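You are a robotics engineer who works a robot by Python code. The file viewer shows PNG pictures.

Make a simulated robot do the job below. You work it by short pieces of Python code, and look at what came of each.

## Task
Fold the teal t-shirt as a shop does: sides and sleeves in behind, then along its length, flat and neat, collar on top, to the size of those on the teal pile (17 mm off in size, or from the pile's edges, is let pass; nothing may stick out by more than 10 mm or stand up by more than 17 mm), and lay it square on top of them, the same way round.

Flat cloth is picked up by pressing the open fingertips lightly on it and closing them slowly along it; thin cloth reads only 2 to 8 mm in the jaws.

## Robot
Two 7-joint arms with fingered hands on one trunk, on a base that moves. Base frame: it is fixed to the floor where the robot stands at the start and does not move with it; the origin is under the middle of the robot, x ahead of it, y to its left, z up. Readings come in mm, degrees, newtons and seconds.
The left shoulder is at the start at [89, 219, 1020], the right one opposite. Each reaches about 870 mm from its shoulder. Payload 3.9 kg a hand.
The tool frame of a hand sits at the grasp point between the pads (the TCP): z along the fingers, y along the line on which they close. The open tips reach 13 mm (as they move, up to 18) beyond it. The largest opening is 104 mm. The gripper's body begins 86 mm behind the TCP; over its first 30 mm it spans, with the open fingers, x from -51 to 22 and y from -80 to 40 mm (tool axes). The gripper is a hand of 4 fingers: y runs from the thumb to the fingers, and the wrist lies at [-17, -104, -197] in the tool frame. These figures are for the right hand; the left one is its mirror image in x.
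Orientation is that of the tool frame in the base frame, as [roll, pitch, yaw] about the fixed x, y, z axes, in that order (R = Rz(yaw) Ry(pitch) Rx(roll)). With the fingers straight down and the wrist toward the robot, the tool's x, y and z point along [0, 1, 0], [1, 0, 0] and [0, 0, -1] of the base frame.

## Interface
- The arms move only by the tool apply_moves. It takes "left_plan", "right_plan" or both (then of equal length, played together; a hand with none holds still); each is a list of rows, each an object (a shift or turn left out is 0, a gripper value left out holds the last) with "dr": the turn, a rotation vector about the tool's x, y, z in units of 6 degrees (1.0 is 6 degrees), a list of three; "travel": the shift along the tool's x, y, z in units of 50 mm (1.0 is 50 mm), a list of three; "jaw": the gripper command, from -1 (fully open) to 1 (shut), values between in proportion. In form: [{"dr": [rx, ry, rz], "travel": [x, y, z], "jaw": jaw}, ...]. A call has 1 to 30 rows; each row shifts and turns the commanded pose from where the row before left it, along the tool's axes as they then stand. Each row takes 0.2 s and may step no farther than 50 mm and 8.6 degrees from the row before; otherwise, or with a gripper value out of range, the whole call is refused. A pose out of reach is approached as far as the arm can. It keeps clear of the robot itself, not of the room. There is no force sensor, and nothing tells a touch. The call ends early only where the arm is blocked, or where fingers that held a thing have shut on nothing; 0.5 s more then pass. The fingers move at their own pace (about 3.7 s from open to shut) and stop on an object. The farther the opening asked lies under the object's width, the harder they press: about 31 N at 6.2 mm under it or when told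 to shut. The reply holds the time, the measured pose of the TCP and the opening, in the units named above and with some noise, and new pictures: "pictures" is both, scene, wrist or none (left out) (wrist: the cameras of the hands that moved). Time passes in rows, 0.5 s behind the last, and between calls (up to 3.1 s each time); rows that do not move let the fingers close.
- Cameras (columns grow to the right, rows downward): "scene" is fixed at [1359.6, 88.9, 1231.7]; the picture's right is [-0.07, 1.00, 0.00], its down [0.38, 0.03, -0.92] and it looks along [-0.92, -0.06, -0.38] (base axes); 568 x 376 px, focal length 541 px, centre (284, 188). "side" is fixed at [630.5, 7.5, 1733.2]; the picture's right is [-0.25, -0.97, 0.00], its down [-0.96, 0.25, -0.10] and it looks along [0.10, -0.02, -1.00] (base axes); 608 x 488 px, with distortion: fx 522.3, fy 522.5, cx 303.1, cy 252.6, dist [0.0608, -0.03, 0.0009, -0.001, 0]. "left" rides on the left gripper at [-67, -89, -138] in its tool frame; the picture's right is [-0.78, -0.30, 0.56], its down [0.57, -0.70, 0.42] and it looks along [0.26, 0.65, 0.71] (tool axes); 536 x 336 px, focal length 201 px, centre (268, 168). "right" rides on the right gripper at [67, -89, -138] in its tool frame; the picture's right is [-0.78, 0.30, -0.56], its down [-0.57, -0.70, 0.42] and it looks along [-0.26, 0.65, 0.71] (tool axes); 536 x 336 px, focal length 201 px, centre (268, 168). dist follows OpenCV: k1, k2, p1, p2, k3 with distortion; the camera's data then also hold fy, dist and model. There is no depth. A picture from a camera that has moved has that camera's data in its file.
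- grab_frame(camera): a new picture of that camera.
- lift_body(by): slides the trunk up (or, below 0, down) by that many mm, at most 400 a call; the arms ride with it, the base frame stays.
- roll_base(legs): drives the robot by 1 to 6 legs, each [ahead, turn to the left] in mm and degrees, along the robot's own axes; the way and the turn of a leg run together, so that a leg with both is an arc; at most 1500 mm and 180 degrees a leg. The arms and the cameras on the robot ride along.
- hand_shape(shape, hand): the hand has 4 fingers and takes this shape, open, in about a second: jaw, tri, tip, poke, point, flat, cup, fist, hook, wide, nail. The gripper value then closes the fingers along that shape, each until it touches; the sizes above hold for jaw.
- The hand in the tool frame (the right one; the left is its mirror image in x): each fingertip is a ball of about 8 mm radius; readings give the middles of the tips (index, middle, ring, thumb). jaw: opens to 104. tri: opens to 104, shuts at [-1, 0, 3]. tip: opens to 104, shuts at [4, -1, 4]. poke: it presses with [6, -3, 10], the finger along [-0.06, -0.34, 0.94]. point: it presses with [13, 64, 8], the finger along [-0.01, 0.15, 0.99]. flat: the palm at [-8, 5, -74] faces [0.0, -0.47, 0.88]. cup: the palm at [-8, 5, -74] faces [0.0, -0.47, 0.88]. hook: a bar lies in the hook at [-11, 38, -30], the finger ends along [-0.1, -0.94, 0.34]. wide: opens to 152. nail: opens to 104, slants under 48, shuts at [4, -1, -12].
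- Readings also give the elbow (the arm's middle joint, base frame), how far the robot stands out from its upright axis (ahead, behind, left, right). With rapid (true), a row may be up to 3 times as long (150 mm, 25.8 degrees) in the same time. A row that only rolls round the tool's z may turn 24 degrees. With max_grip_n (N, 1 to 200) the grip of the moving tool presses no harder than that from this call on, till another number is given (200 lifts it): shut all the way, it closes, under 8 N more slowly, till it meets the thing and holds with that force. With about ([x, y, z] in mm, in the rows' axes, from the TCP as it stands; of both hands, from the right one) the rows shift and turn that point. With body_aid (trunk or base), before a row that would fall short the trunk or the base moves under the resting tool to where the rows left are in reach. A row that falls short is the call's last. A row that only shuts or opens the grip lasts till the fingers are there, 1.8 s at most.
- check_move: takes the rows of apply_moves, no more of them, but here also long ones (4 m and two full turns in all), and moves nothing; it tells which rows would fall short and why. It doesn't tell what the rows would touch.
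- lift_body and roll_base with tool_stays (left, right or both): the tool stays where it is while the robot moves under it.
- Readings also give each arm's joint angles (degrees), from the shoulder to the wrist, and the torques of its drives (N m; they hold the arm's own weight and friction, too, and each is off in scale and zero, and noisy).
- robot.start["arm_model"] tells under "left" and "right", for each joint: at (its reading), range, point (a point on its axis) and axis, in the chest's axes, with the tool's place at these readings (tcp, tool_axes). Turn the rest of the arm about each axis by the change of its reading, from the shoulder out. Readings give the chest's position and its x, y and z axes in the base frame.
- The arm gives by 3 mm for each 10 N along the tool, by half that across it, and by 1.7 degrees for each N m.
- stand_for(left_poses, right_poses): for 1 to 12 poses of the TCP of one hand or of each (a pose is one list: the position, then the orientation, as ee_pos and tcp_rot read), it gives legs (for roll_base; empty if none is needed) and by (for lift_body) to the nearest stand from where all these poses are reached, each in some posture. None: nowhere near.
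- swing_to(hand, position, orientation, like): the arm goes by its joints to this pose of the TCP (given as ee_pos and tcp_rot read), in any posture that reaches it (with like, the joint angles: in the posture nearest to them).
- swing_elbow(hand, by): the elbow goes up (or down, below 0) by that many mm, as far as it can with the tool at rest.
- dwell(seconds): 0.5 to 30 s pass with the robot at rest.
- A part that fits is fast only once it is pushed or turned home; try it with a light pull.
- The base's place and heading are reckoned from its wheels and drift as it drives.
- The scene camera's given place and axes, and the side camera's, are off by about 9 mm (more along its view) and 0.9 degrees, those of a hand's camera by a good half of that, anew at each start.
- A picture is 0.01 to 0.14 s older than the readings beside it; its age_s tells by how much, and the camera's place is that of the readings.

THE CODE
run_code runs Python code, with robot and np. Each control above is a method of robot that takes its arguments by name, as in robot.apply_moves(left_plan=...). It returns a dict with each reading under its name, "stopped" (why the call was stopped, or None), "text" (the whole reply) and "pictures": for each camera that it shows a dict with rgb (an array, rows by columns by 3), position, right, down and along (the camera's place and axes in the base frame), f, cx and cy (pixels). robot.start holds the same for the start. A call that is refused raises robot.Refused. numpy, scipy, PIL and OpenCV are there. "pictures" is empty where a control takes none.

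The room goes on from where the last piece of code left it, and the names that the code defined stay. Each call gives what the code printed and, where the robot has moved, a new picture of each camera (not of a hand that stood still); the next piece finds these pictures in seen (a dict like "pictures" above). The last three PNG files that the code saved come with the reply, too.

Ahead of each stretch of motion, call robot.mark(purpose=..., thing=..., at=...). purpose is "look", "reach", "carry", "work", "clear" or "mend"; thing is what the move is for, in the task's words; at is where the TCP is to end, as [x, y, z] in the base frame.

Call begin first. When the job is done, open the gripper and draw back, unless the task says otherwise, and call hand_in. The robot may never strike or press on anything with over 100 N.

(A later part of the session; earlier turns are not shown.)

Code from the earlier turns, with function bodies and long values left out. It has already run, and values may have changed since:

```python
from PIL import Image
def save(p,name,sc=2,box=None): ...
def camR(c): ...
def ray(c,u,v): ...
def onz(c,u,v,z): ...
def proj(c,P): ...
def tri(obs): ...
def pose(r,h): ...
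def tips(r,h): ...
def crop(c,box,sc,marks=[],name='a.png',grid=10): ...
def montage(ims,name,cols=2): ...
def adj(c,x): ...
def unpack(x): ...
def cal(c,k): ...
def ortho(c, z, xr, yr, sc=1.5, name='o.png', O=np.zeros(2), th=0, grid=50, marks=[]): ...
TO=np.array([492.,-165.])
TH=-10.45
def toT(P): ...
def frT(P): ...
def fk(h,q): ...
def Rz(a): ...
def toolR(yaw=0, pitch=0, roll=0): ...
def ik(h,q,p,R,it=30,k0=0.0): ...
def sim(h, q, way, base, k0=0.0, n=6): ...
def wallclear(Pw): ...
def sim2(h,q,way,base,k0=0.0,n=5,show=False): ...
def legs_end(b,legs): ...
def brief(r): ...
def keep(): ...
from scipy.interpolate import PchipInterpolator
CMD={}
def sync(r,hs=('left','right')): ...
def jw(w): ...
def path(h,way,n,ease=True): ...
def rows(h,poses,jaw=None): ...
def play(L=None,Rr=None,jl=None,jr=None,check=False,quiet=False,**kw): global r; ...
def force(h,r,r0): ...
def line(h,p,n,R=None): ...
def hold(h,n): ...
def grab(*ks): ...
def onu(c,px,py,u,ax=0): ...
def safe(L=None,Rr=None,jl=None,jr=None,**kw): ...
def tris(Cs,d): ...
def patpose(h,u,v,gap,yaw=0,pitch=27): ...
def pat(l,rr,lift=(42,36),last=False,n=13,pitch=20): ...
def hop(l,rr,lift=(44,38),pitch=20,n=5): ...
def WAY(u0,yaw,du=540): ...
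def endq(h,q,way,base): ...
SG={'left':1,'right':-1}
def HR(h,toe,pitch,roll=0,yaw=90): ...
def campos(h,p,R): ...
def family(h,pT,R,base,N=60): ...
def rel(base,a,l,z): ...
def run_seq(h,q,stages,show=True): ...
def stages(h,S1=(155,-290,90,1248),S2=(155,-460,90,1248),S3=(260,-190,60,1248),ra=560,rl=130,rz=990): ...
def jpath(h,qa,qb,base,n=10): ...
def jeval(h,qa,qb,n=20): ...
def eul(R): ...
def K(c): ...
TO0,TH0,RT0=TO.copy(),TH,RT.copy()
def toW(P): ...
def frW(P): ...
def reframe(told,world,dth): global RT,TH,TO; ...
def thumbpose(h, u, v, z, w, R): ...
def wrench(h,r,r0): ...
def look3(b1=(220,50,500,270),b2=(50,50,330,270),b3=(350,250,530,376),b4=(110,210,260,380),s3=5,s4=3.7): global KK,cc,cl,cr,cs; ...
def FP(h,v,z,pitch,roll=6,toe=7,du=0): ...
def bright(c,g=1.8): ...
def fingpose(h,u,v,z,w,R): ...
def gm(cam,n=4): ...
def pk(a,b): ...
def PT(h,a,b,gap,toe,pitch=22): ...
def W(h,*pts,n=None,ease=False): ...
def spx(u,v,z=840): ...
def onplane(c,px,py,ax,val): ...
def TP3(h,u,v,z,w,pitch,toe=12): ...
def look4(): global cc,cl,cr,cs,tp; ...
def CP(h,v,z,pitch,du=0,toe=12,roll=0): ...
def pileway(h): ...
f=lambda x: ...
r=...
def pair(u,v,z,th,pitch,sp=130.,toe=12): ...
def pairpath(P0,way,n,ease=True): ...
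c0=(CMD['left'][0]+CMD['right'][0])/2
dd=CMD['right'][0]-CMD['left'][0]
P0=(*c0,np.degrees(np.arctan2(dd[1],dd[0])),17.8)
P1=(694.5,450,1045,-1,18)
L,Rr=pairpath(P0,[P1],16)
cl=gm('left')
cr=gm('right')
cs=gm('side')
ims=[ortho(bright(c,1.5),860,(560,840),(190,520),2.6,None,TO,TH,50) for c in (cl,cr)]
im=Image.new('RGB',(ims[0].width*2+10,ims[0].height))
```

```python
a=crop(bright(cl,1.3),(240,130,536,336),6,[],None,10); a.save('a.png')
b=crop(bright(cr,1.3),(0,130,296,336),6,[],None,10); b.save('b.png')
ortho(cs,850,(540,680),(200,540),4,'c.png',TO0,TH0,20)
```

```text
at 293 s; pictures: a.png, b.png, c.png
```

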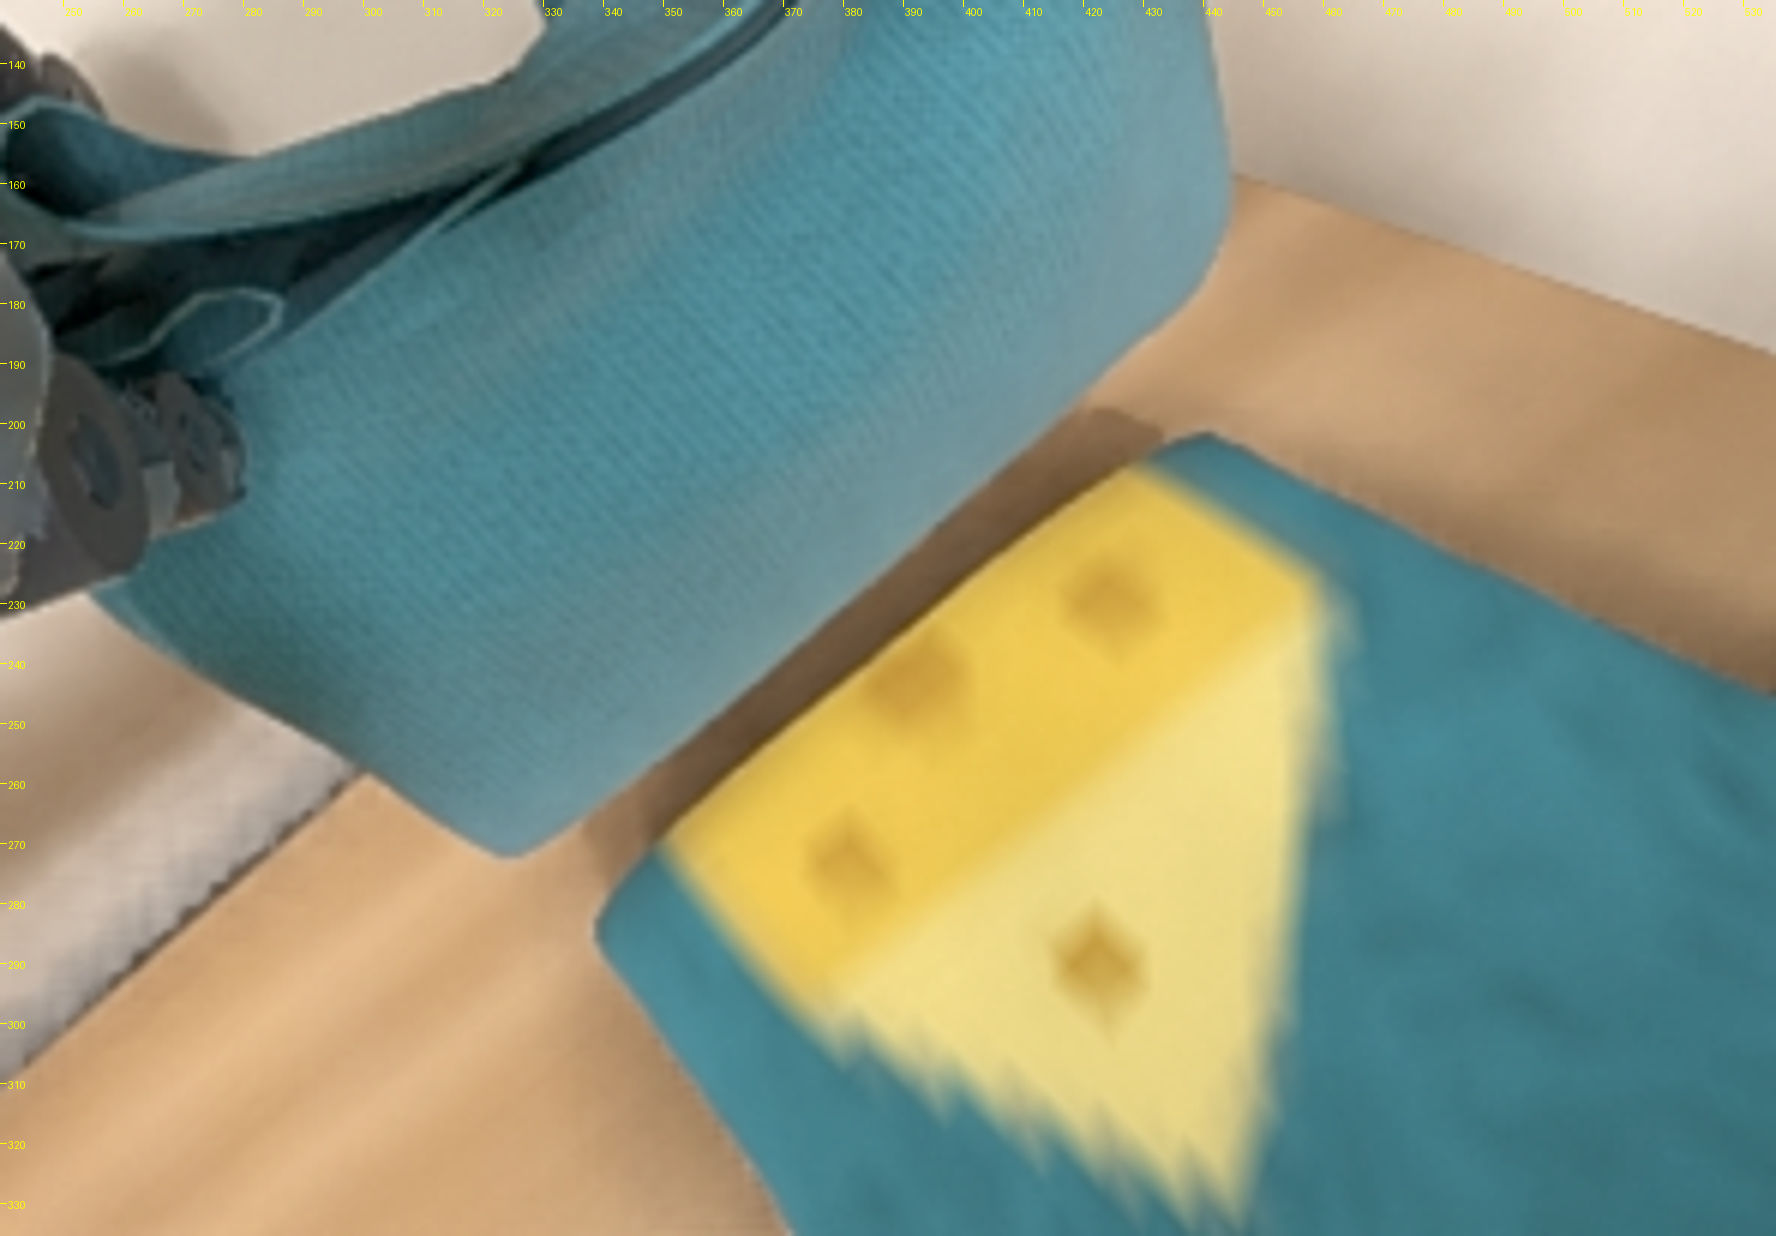

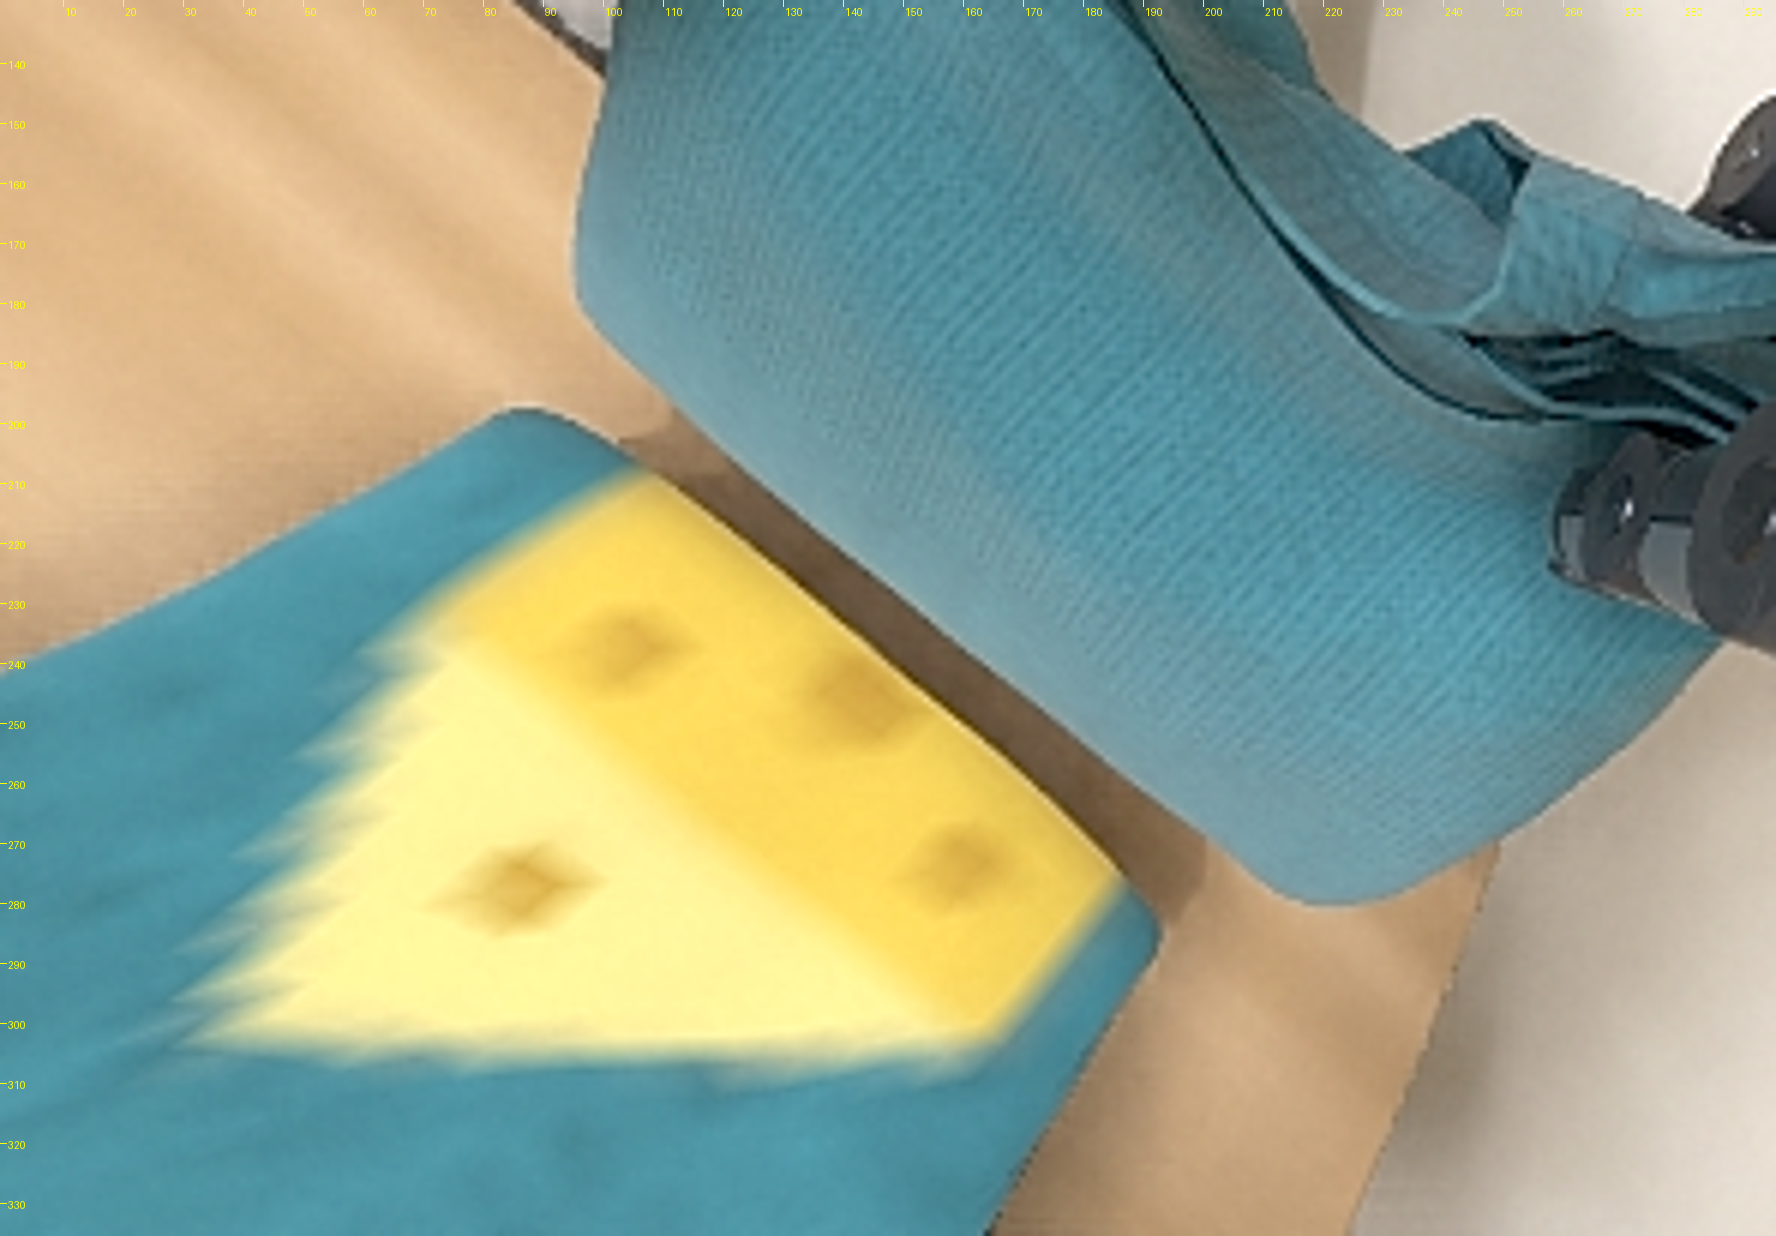

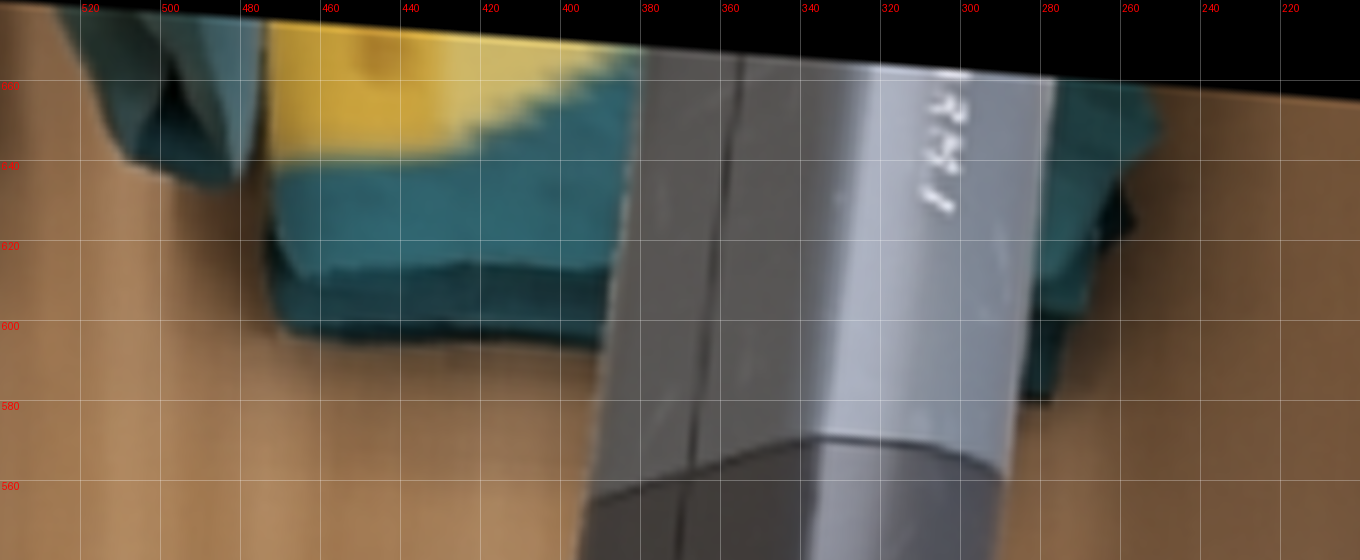

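```python
def T3(obs):
    P,e=tri(obs); return np.round(toT(P),1),e
print('holes')
for a_,b_ in [((381,273.5),(105,237.5)),((424,229.5),(160,274)),((422.5,290.5),(86,277.5)),((392,243),(142,246))]:
    print(T3([(cl,*a_),(cr,*b_)]))
print('pile corners',T3([(cl,339,284),(cr,85,197.5)]),T3([(cl,441,201.5),(cr,192.5,285)]))
print('packet corners',T3([(cl,324,271.5),(cr,96.5,181)]),T3([(cl,440,178),(cr,215,279)]))
print('side cam',toW(cs['position']), 'left cam',toT(cl['position']),'right cam',toT(cr['position']))
for (u,v) in [(634,481),(640,509),(665,475)]:
    px=proj(cs,frW([u,v,850]))[0]
    print((u,v),[np.round(toW(onz(cs,*px,z)),0) for z in (885,895,905,925)])
px=proj(cs,frW([663,445,850]))[0]; print('hole',toW(onz(cs,*px,860)))
px=proj(cs,frW([650,473,850]))[0]; print('fold',toW(onz(cs,*px,852)))
```

```text
holes
(array([657.8, 432.1, 865.2]), [array([-2.2, -2.2]), array([-2.5,  2.4])])
(array([732.4, 437.6, 865.2]), [array([-1.5, -1. ]), array([-1.1,  1.5])])
(array([678. , 394.8, 867.6]), [array([-2.6, -2.3]), array([-2.6,  2.7])])
(array([693.9, 447.3, 869.6]), [array([-1.6, -1.4]), array([-1.4,  1.7])])
pile corners (array([608.6, 449.3, 872.8]), [array([-1.5, -1.8]), array([-2.2,  1.8])]) (array([772.8, 448.3, 867.8]), [array([-1.7, -1. ]), array([-1. ,  1.6])])
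packet corners (array([604.5, 463. , 890.4]), [array([-1.1, -1.3]), array([-1.5,  1.3])]) (array([786.2, 453.9, 898.1]), [array([-2. , -1.2]), array([-1.1,  1.8])])
side cam [ 105.9  197.1 1737.2] left cam [ 663.   305.2 1146.2] right cam [ 713.3  317.2 1141. ]
(634, 481) [array([613., 470., 885.]), array([607., 467., 895.]), array([601., 463., 905.]), array([589., 457., 925.])]
(640, 509) [array([619., 497., 885.]), array([613., 493., 895.]), array([607., 490., 905.]), array([595., 483., 925.])]
(665, 475) [array([643., 464., 885.]), array([637., 461., 895.]), array([630., 458., 905.]), array([618., 452., 925.])]
hole [656.7 442.2 860. ]
fold [648.8 472.4 852. ]
at 293 s; pictures: none, as the robot has not moved
```

```python
P2=(691.5,380,983,-0.5,32)
L,Rr=pairpath(P1,[(691,448,1022,-0.7,18),(690.5,441,1011,-0.6,19.5),(691,415,1003,-0.5,24),P2],14)
robot.mark(purpose='carry',thing='teal t-shirt',at=[float(x) for x in frT(Rr[-1][0])])
safe(L,Rr)
cl=gm('left'); cr=gm('right'); cs=gm('side')
im=Image.new('RGB',(1608,2016//2*2)); 
a=Image.fromarray(bright(cl,1.3)['rgb']).resize((1608,1008),Image.BICUBIC); b=Image.fromarray(bright(cr,1.3)['rgb']).resize((1608,1008),Image.BICUBIC)
a.save('a.png'); b.save('b.png')
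ortho(cs,860,(540,680),(200,540),4,'c.png',TO0,TH0,20)
```

```text
t 296.0 stopped None
left T [626.4 380.8 982.7] rot [148.1, 0.0, 155.8] w 5.4 elbow [ 226.4  257.4 1120. ] q [56.4, 30.4, -77.3, 93.1, -6.1, -91.0, 102.7]
right T [756.7 380.2 982.4] rot [148.2, 0.0, -179.9] w 0.0 elbow [ 791.2 -144.6 1187. ] q [60.4, 52.4, -73.7, 86.0, 71.8, -5.3, 6.6]
base T [ 295.4 -189.4] 56.150000000000006 chest [745.6, -397.6, 1247.1]
left err [-0.1  0.3 -0.3] ang [ 0.1 -0.1  0.2] w 5.4 tq [15.77, 2.63, 7.74, 2.58, -1.26, -0.06, 0.0]
right err [ 0.2  0.7 -0.6] ang [ 0.2  0.  -0. ] w 0.0 tq [16.06, 5.8, 7.7, 0.44, -1.0, 1.12, 0.08]
at 296 s; pictures: scene, right, left, side, a.png, b.png, c.png
```

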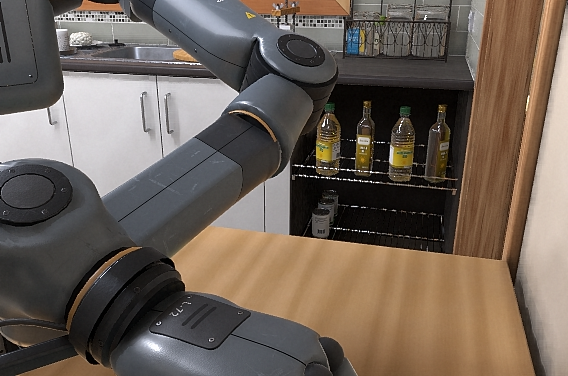

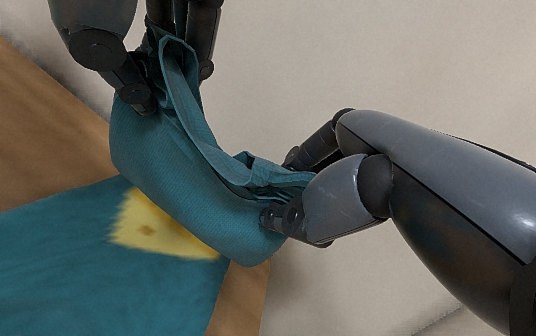

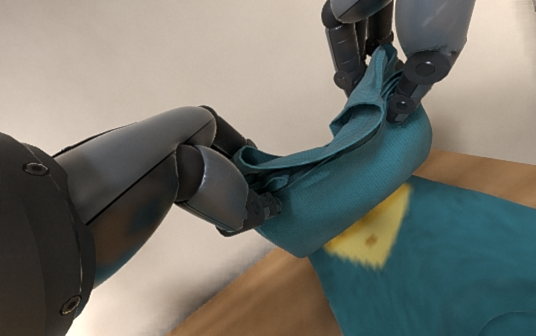

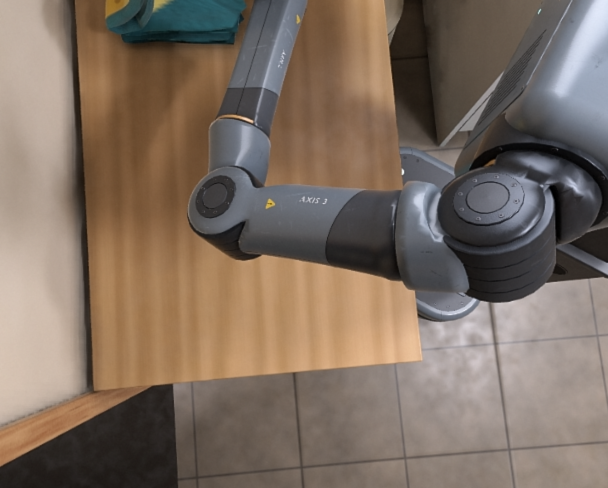

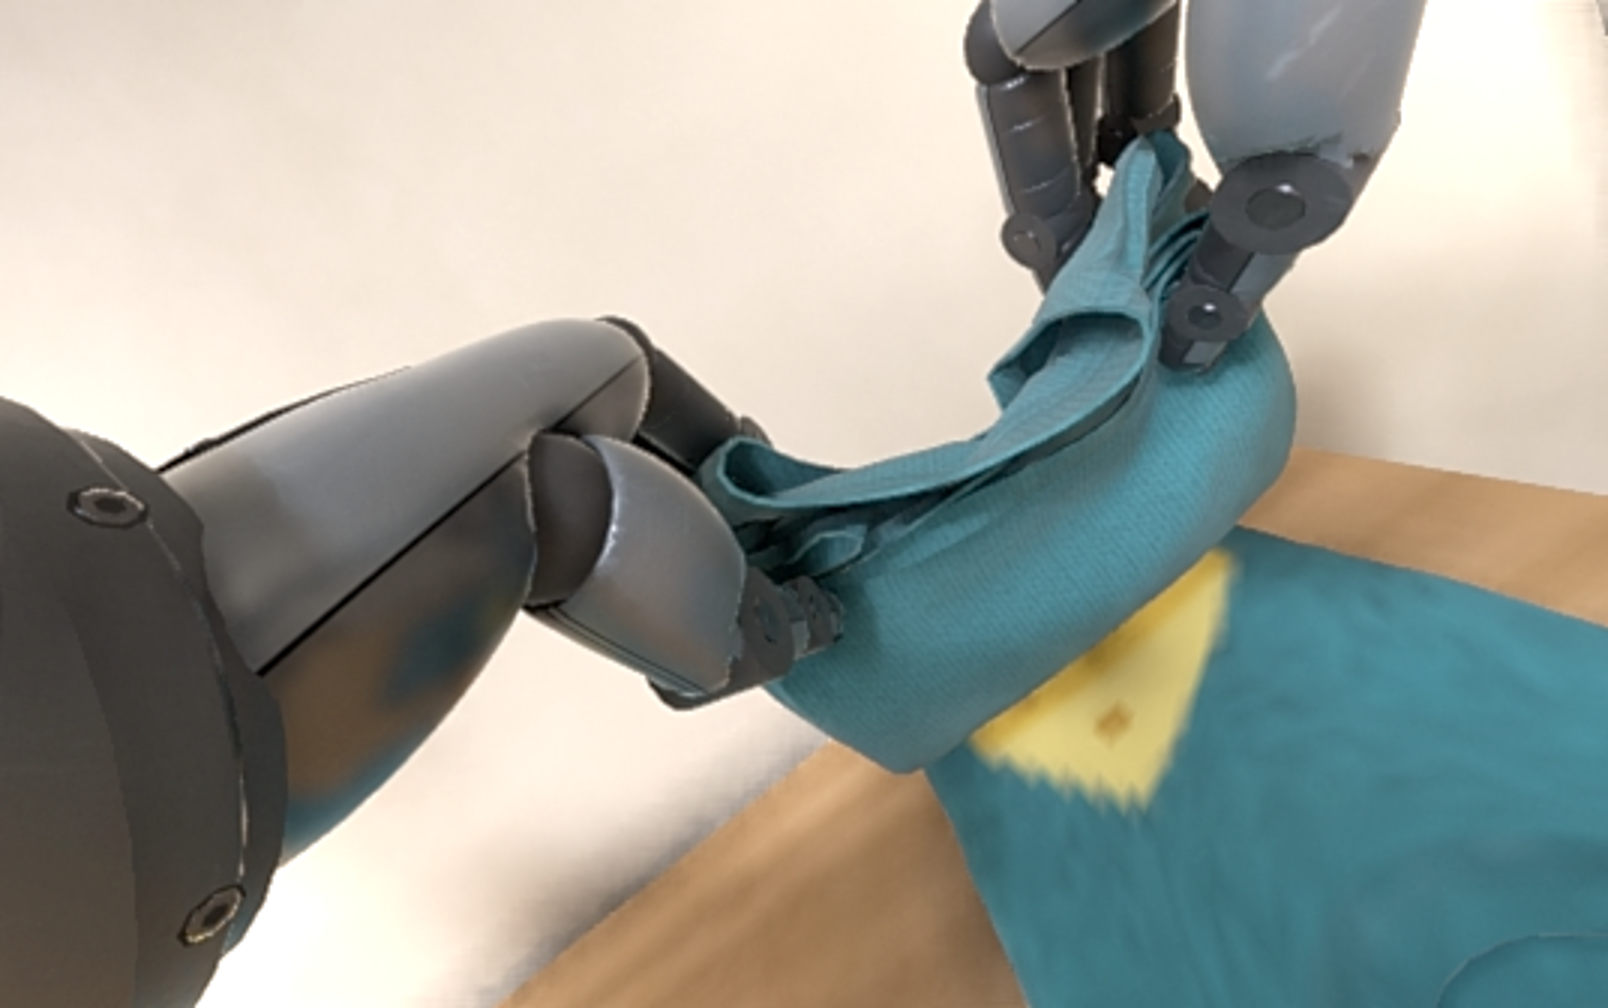

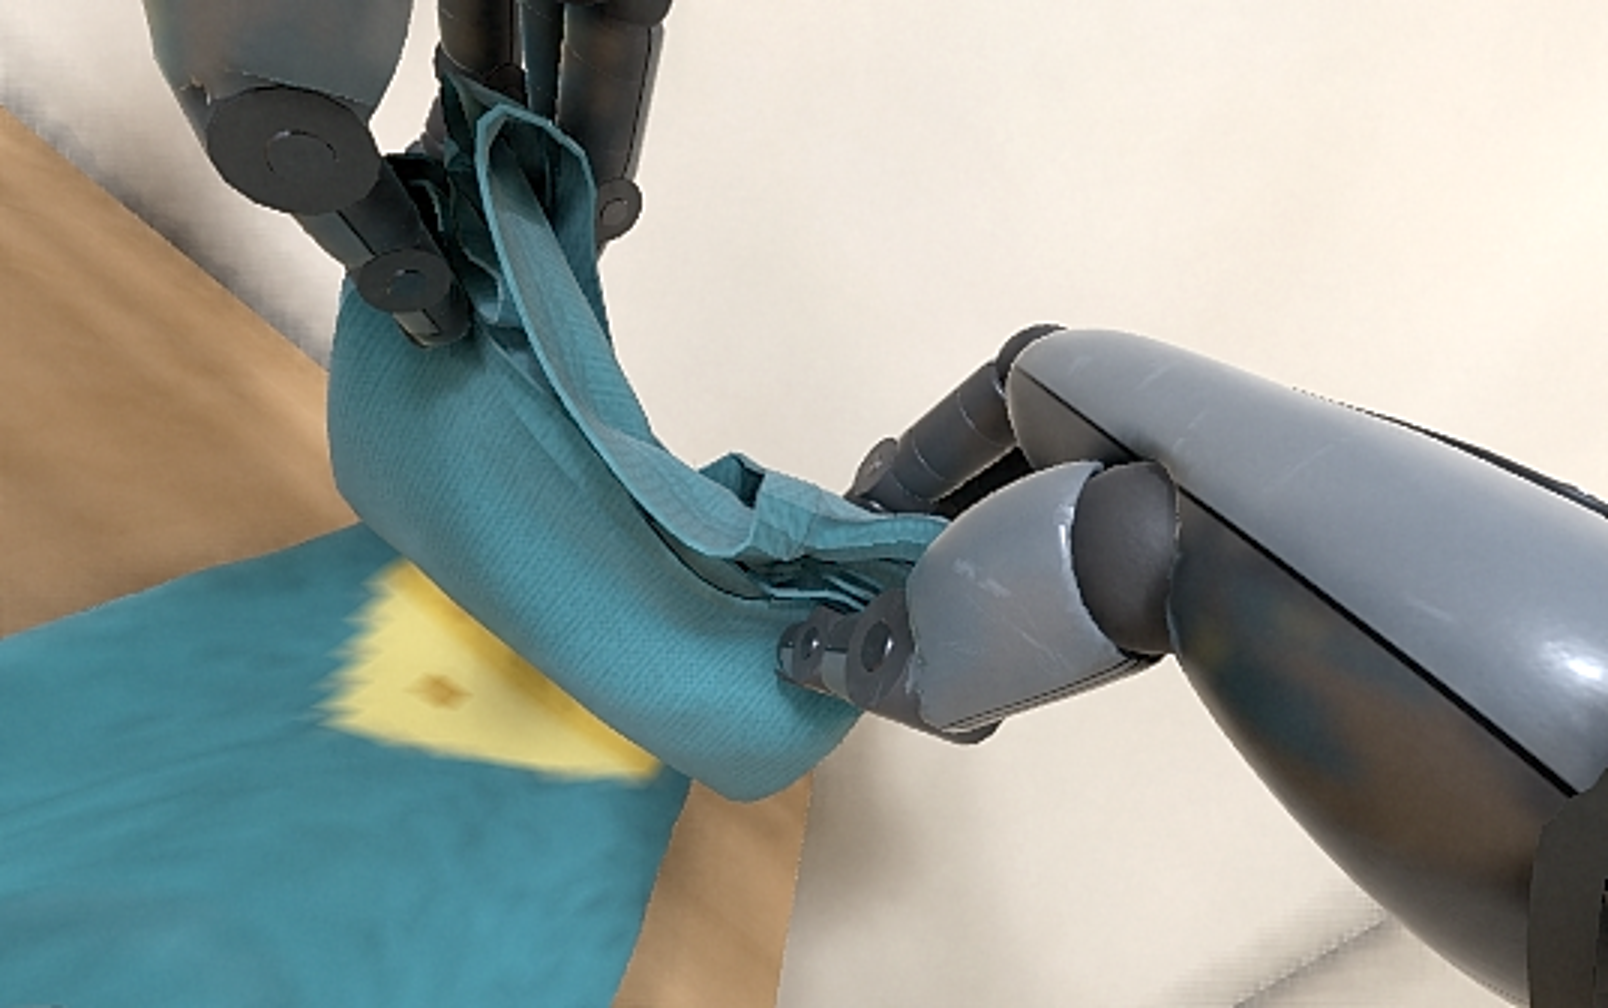

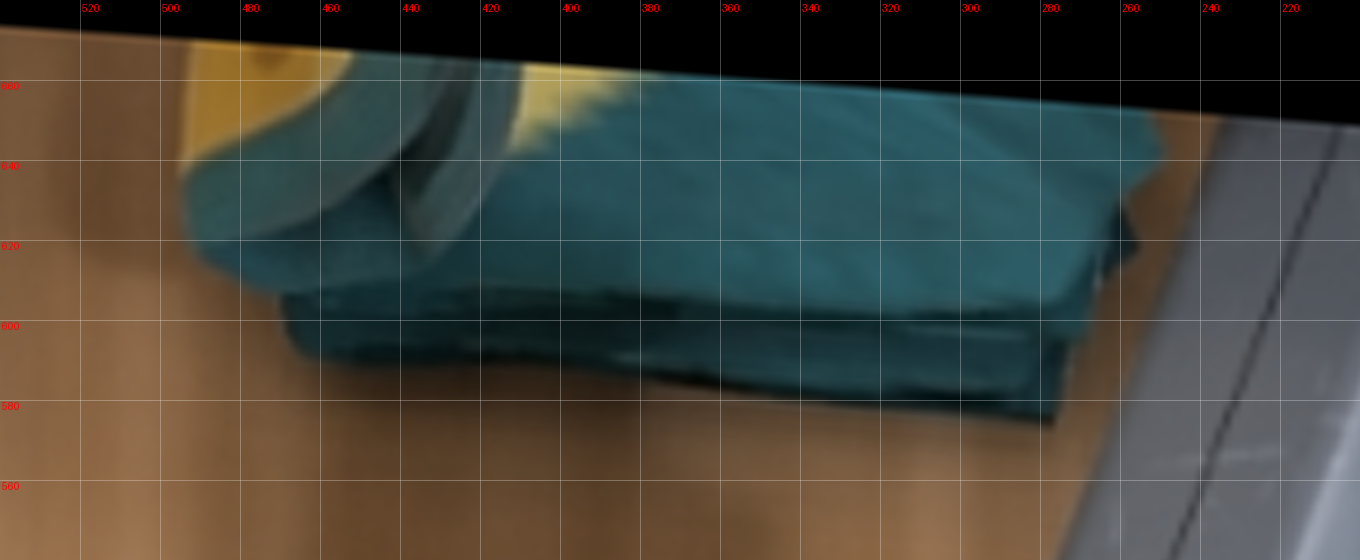

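```python
ims=[ortho(bright(c,1.5),862,(560,840),(190,520),2.6,None,TO,TH,20) for c in (cl,cr)]
im=Image.new('RGB',(ims[0].width*2+10,ims[0].height)); im.paste(ims[0],(0,0)); im.paste(ims[1],(ims[0].width+10,0)); im.save('b.png')
print(T3([(cl,370.5,240),(cr,146,230)]))
print(T3([(cl,302,257),(cr,113,165)]),T3([(cl,428,155),(cr,248,266.5)]))
crop(bright(cs,1.4),(90,0,270,70),9,[],'c.png',10)
```

```text
(array([679.4, 400.3, 857.4]), [array([-1.1, -1. ]), array([-1. ,  1.2])])
(array([602.8, 424.2, 876.5]), [array([-0.9, -1.1]), array([-1.2,  1.1])]) (array([796. , 423.5, 880.4]), [array([-1.2, -0.8]), array([-0.7,  1.2])])
at 296 s; pictures: b.png, c.png
```

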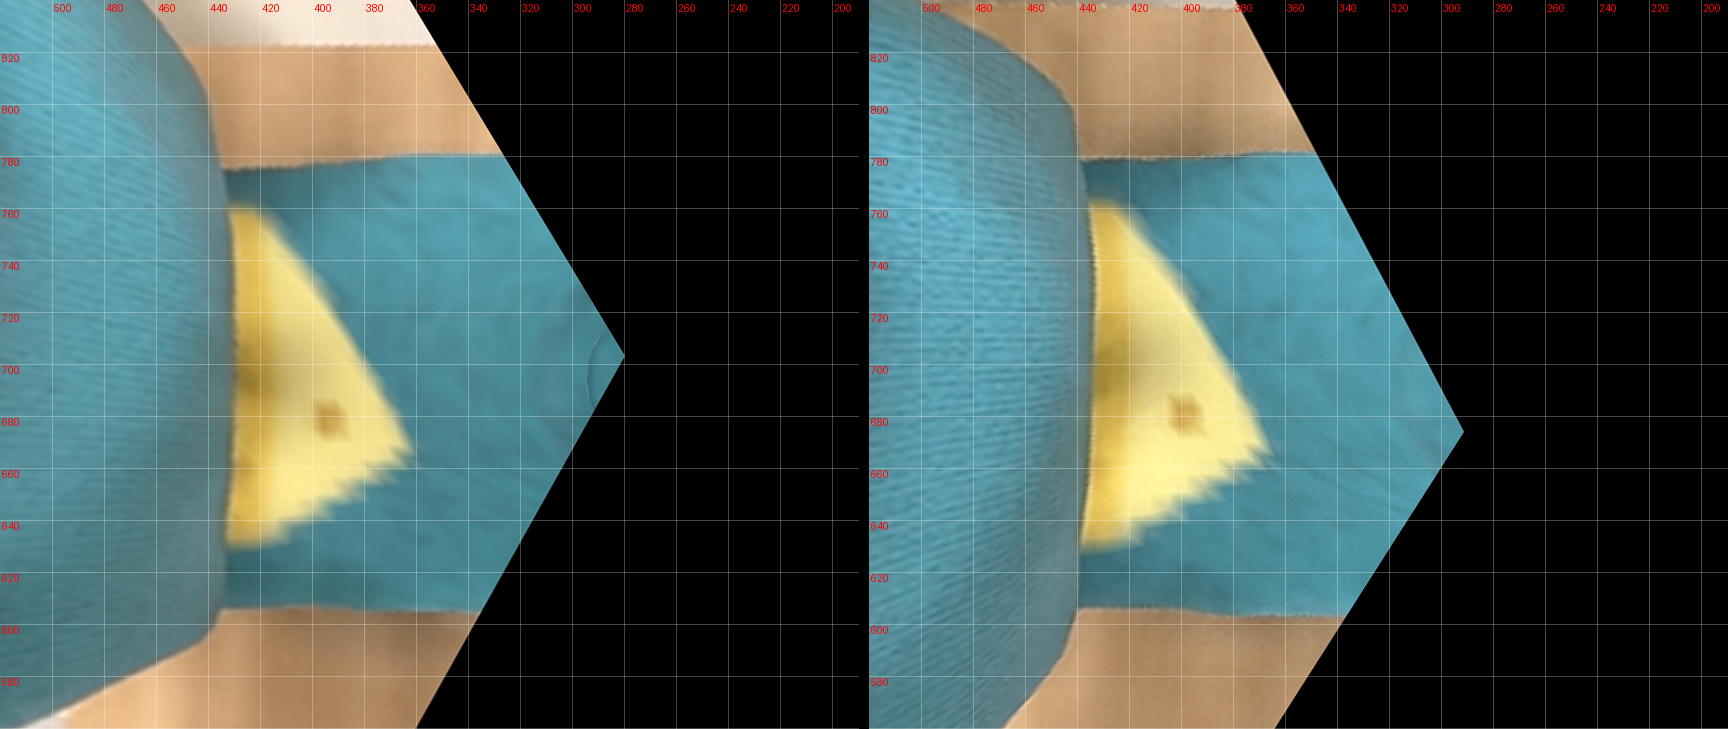

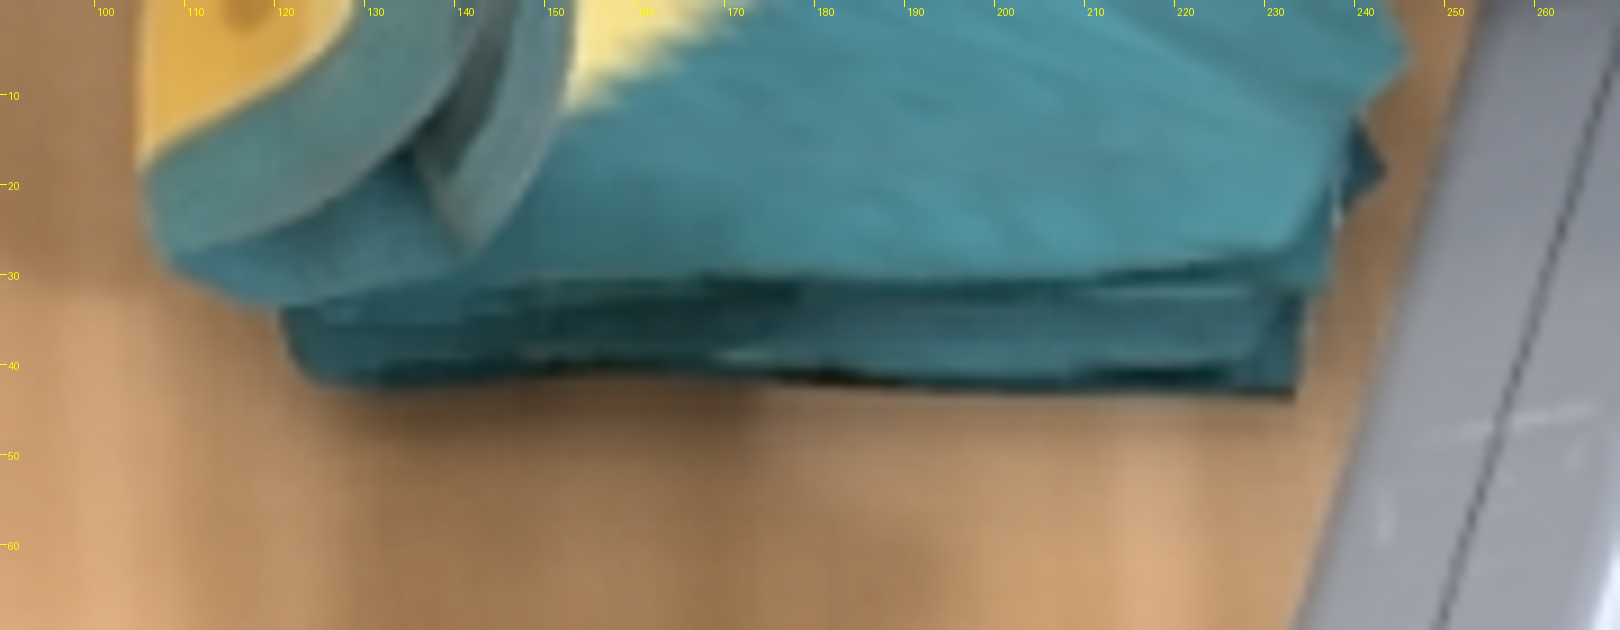

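```python
P3=(687.5,336,946,-0.5,42)
L,Rr=pairpath(P2,[(688,358,972,-0.5,36),P3],9)
robot.mark(purpose='carry',thing='teal t-shirt',at=[float(x) for x in frT(Rr[-1][0])])
safe(L,Rr)
def look5(z=862):
    global cl,cr,cs
    cl=gm('left'); cr=gm('right'); cs=gm('side')
    ims=[ortho(bright(c,1.5),z,(560,840),(190,520),2.6,None,TO,TH,20) for c in (cl,cr)]
    im=Image.new('RGB',(ims[0].width*2+10,ims[0].height)); im.paste(ims[0],(0,0)); im.paste(ims[1],(ims[0].width+10,0)); im.save('b.png')
    im=Image.new('RGB',(1620,1200)); im.paste(crop(bright(cs,1.4),(90,0,270,70),9,[],None,10),(0,0)); im.paste(ortho(bright(cs,1.4),870,(560,680),(180,520),4.7,None,TO0,TH0,20),(0,635)); im.save('c.png')
    im=Image.new('RGB',(1960,1000)); im.paste(crop(bright(cl,1.5),(180,0,536,336),2.75,[],None,20),(0,0)); im.paste(crop(bright(cr,1.5),(0,0,356,336),2.75,[],None,20),(980,0)); im.save('a.png')
look5()
```

```text
t 298.5 stopped None
left T [622.  336.9 944.9] rot [138.3, 0.1, 155.9] w 4.7 elbow [ 236.4  238.2 1093.9] q [53.2, 25.3, -86.3, 89.4, -19.0, -96.9, 111.4]
right T [752.4 336.4 946.2] rot [138.0, 0.1, -180.0] w 0.0 elbow [ 784.8 -198.9 1132.8] q [43.1, 53.8, -64.4, 90.7, 61.5, 6.6, 4.3]
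base T [ 295.4 -189.4] 56.150000000000006 chest [745.6, -397.6, 1247.4]
left err [-0.5  0.3 -1.1] ang [ 0.3 -0.2  0. ] w 4.7 tq [14.14, 2.22, 7.32, 3.44, -1.13, -0.27, 0.0]
right err [-0.1  0.9  0.2] ang [ 0.  -0.1 -0. ] w 0.0 tq [13.45, 6.27, 7.5, 2.6, -1.01, 1.08, 0.13]
at 301 s; pictures: scene, right, left, side, b.png, c.png, a.png
```

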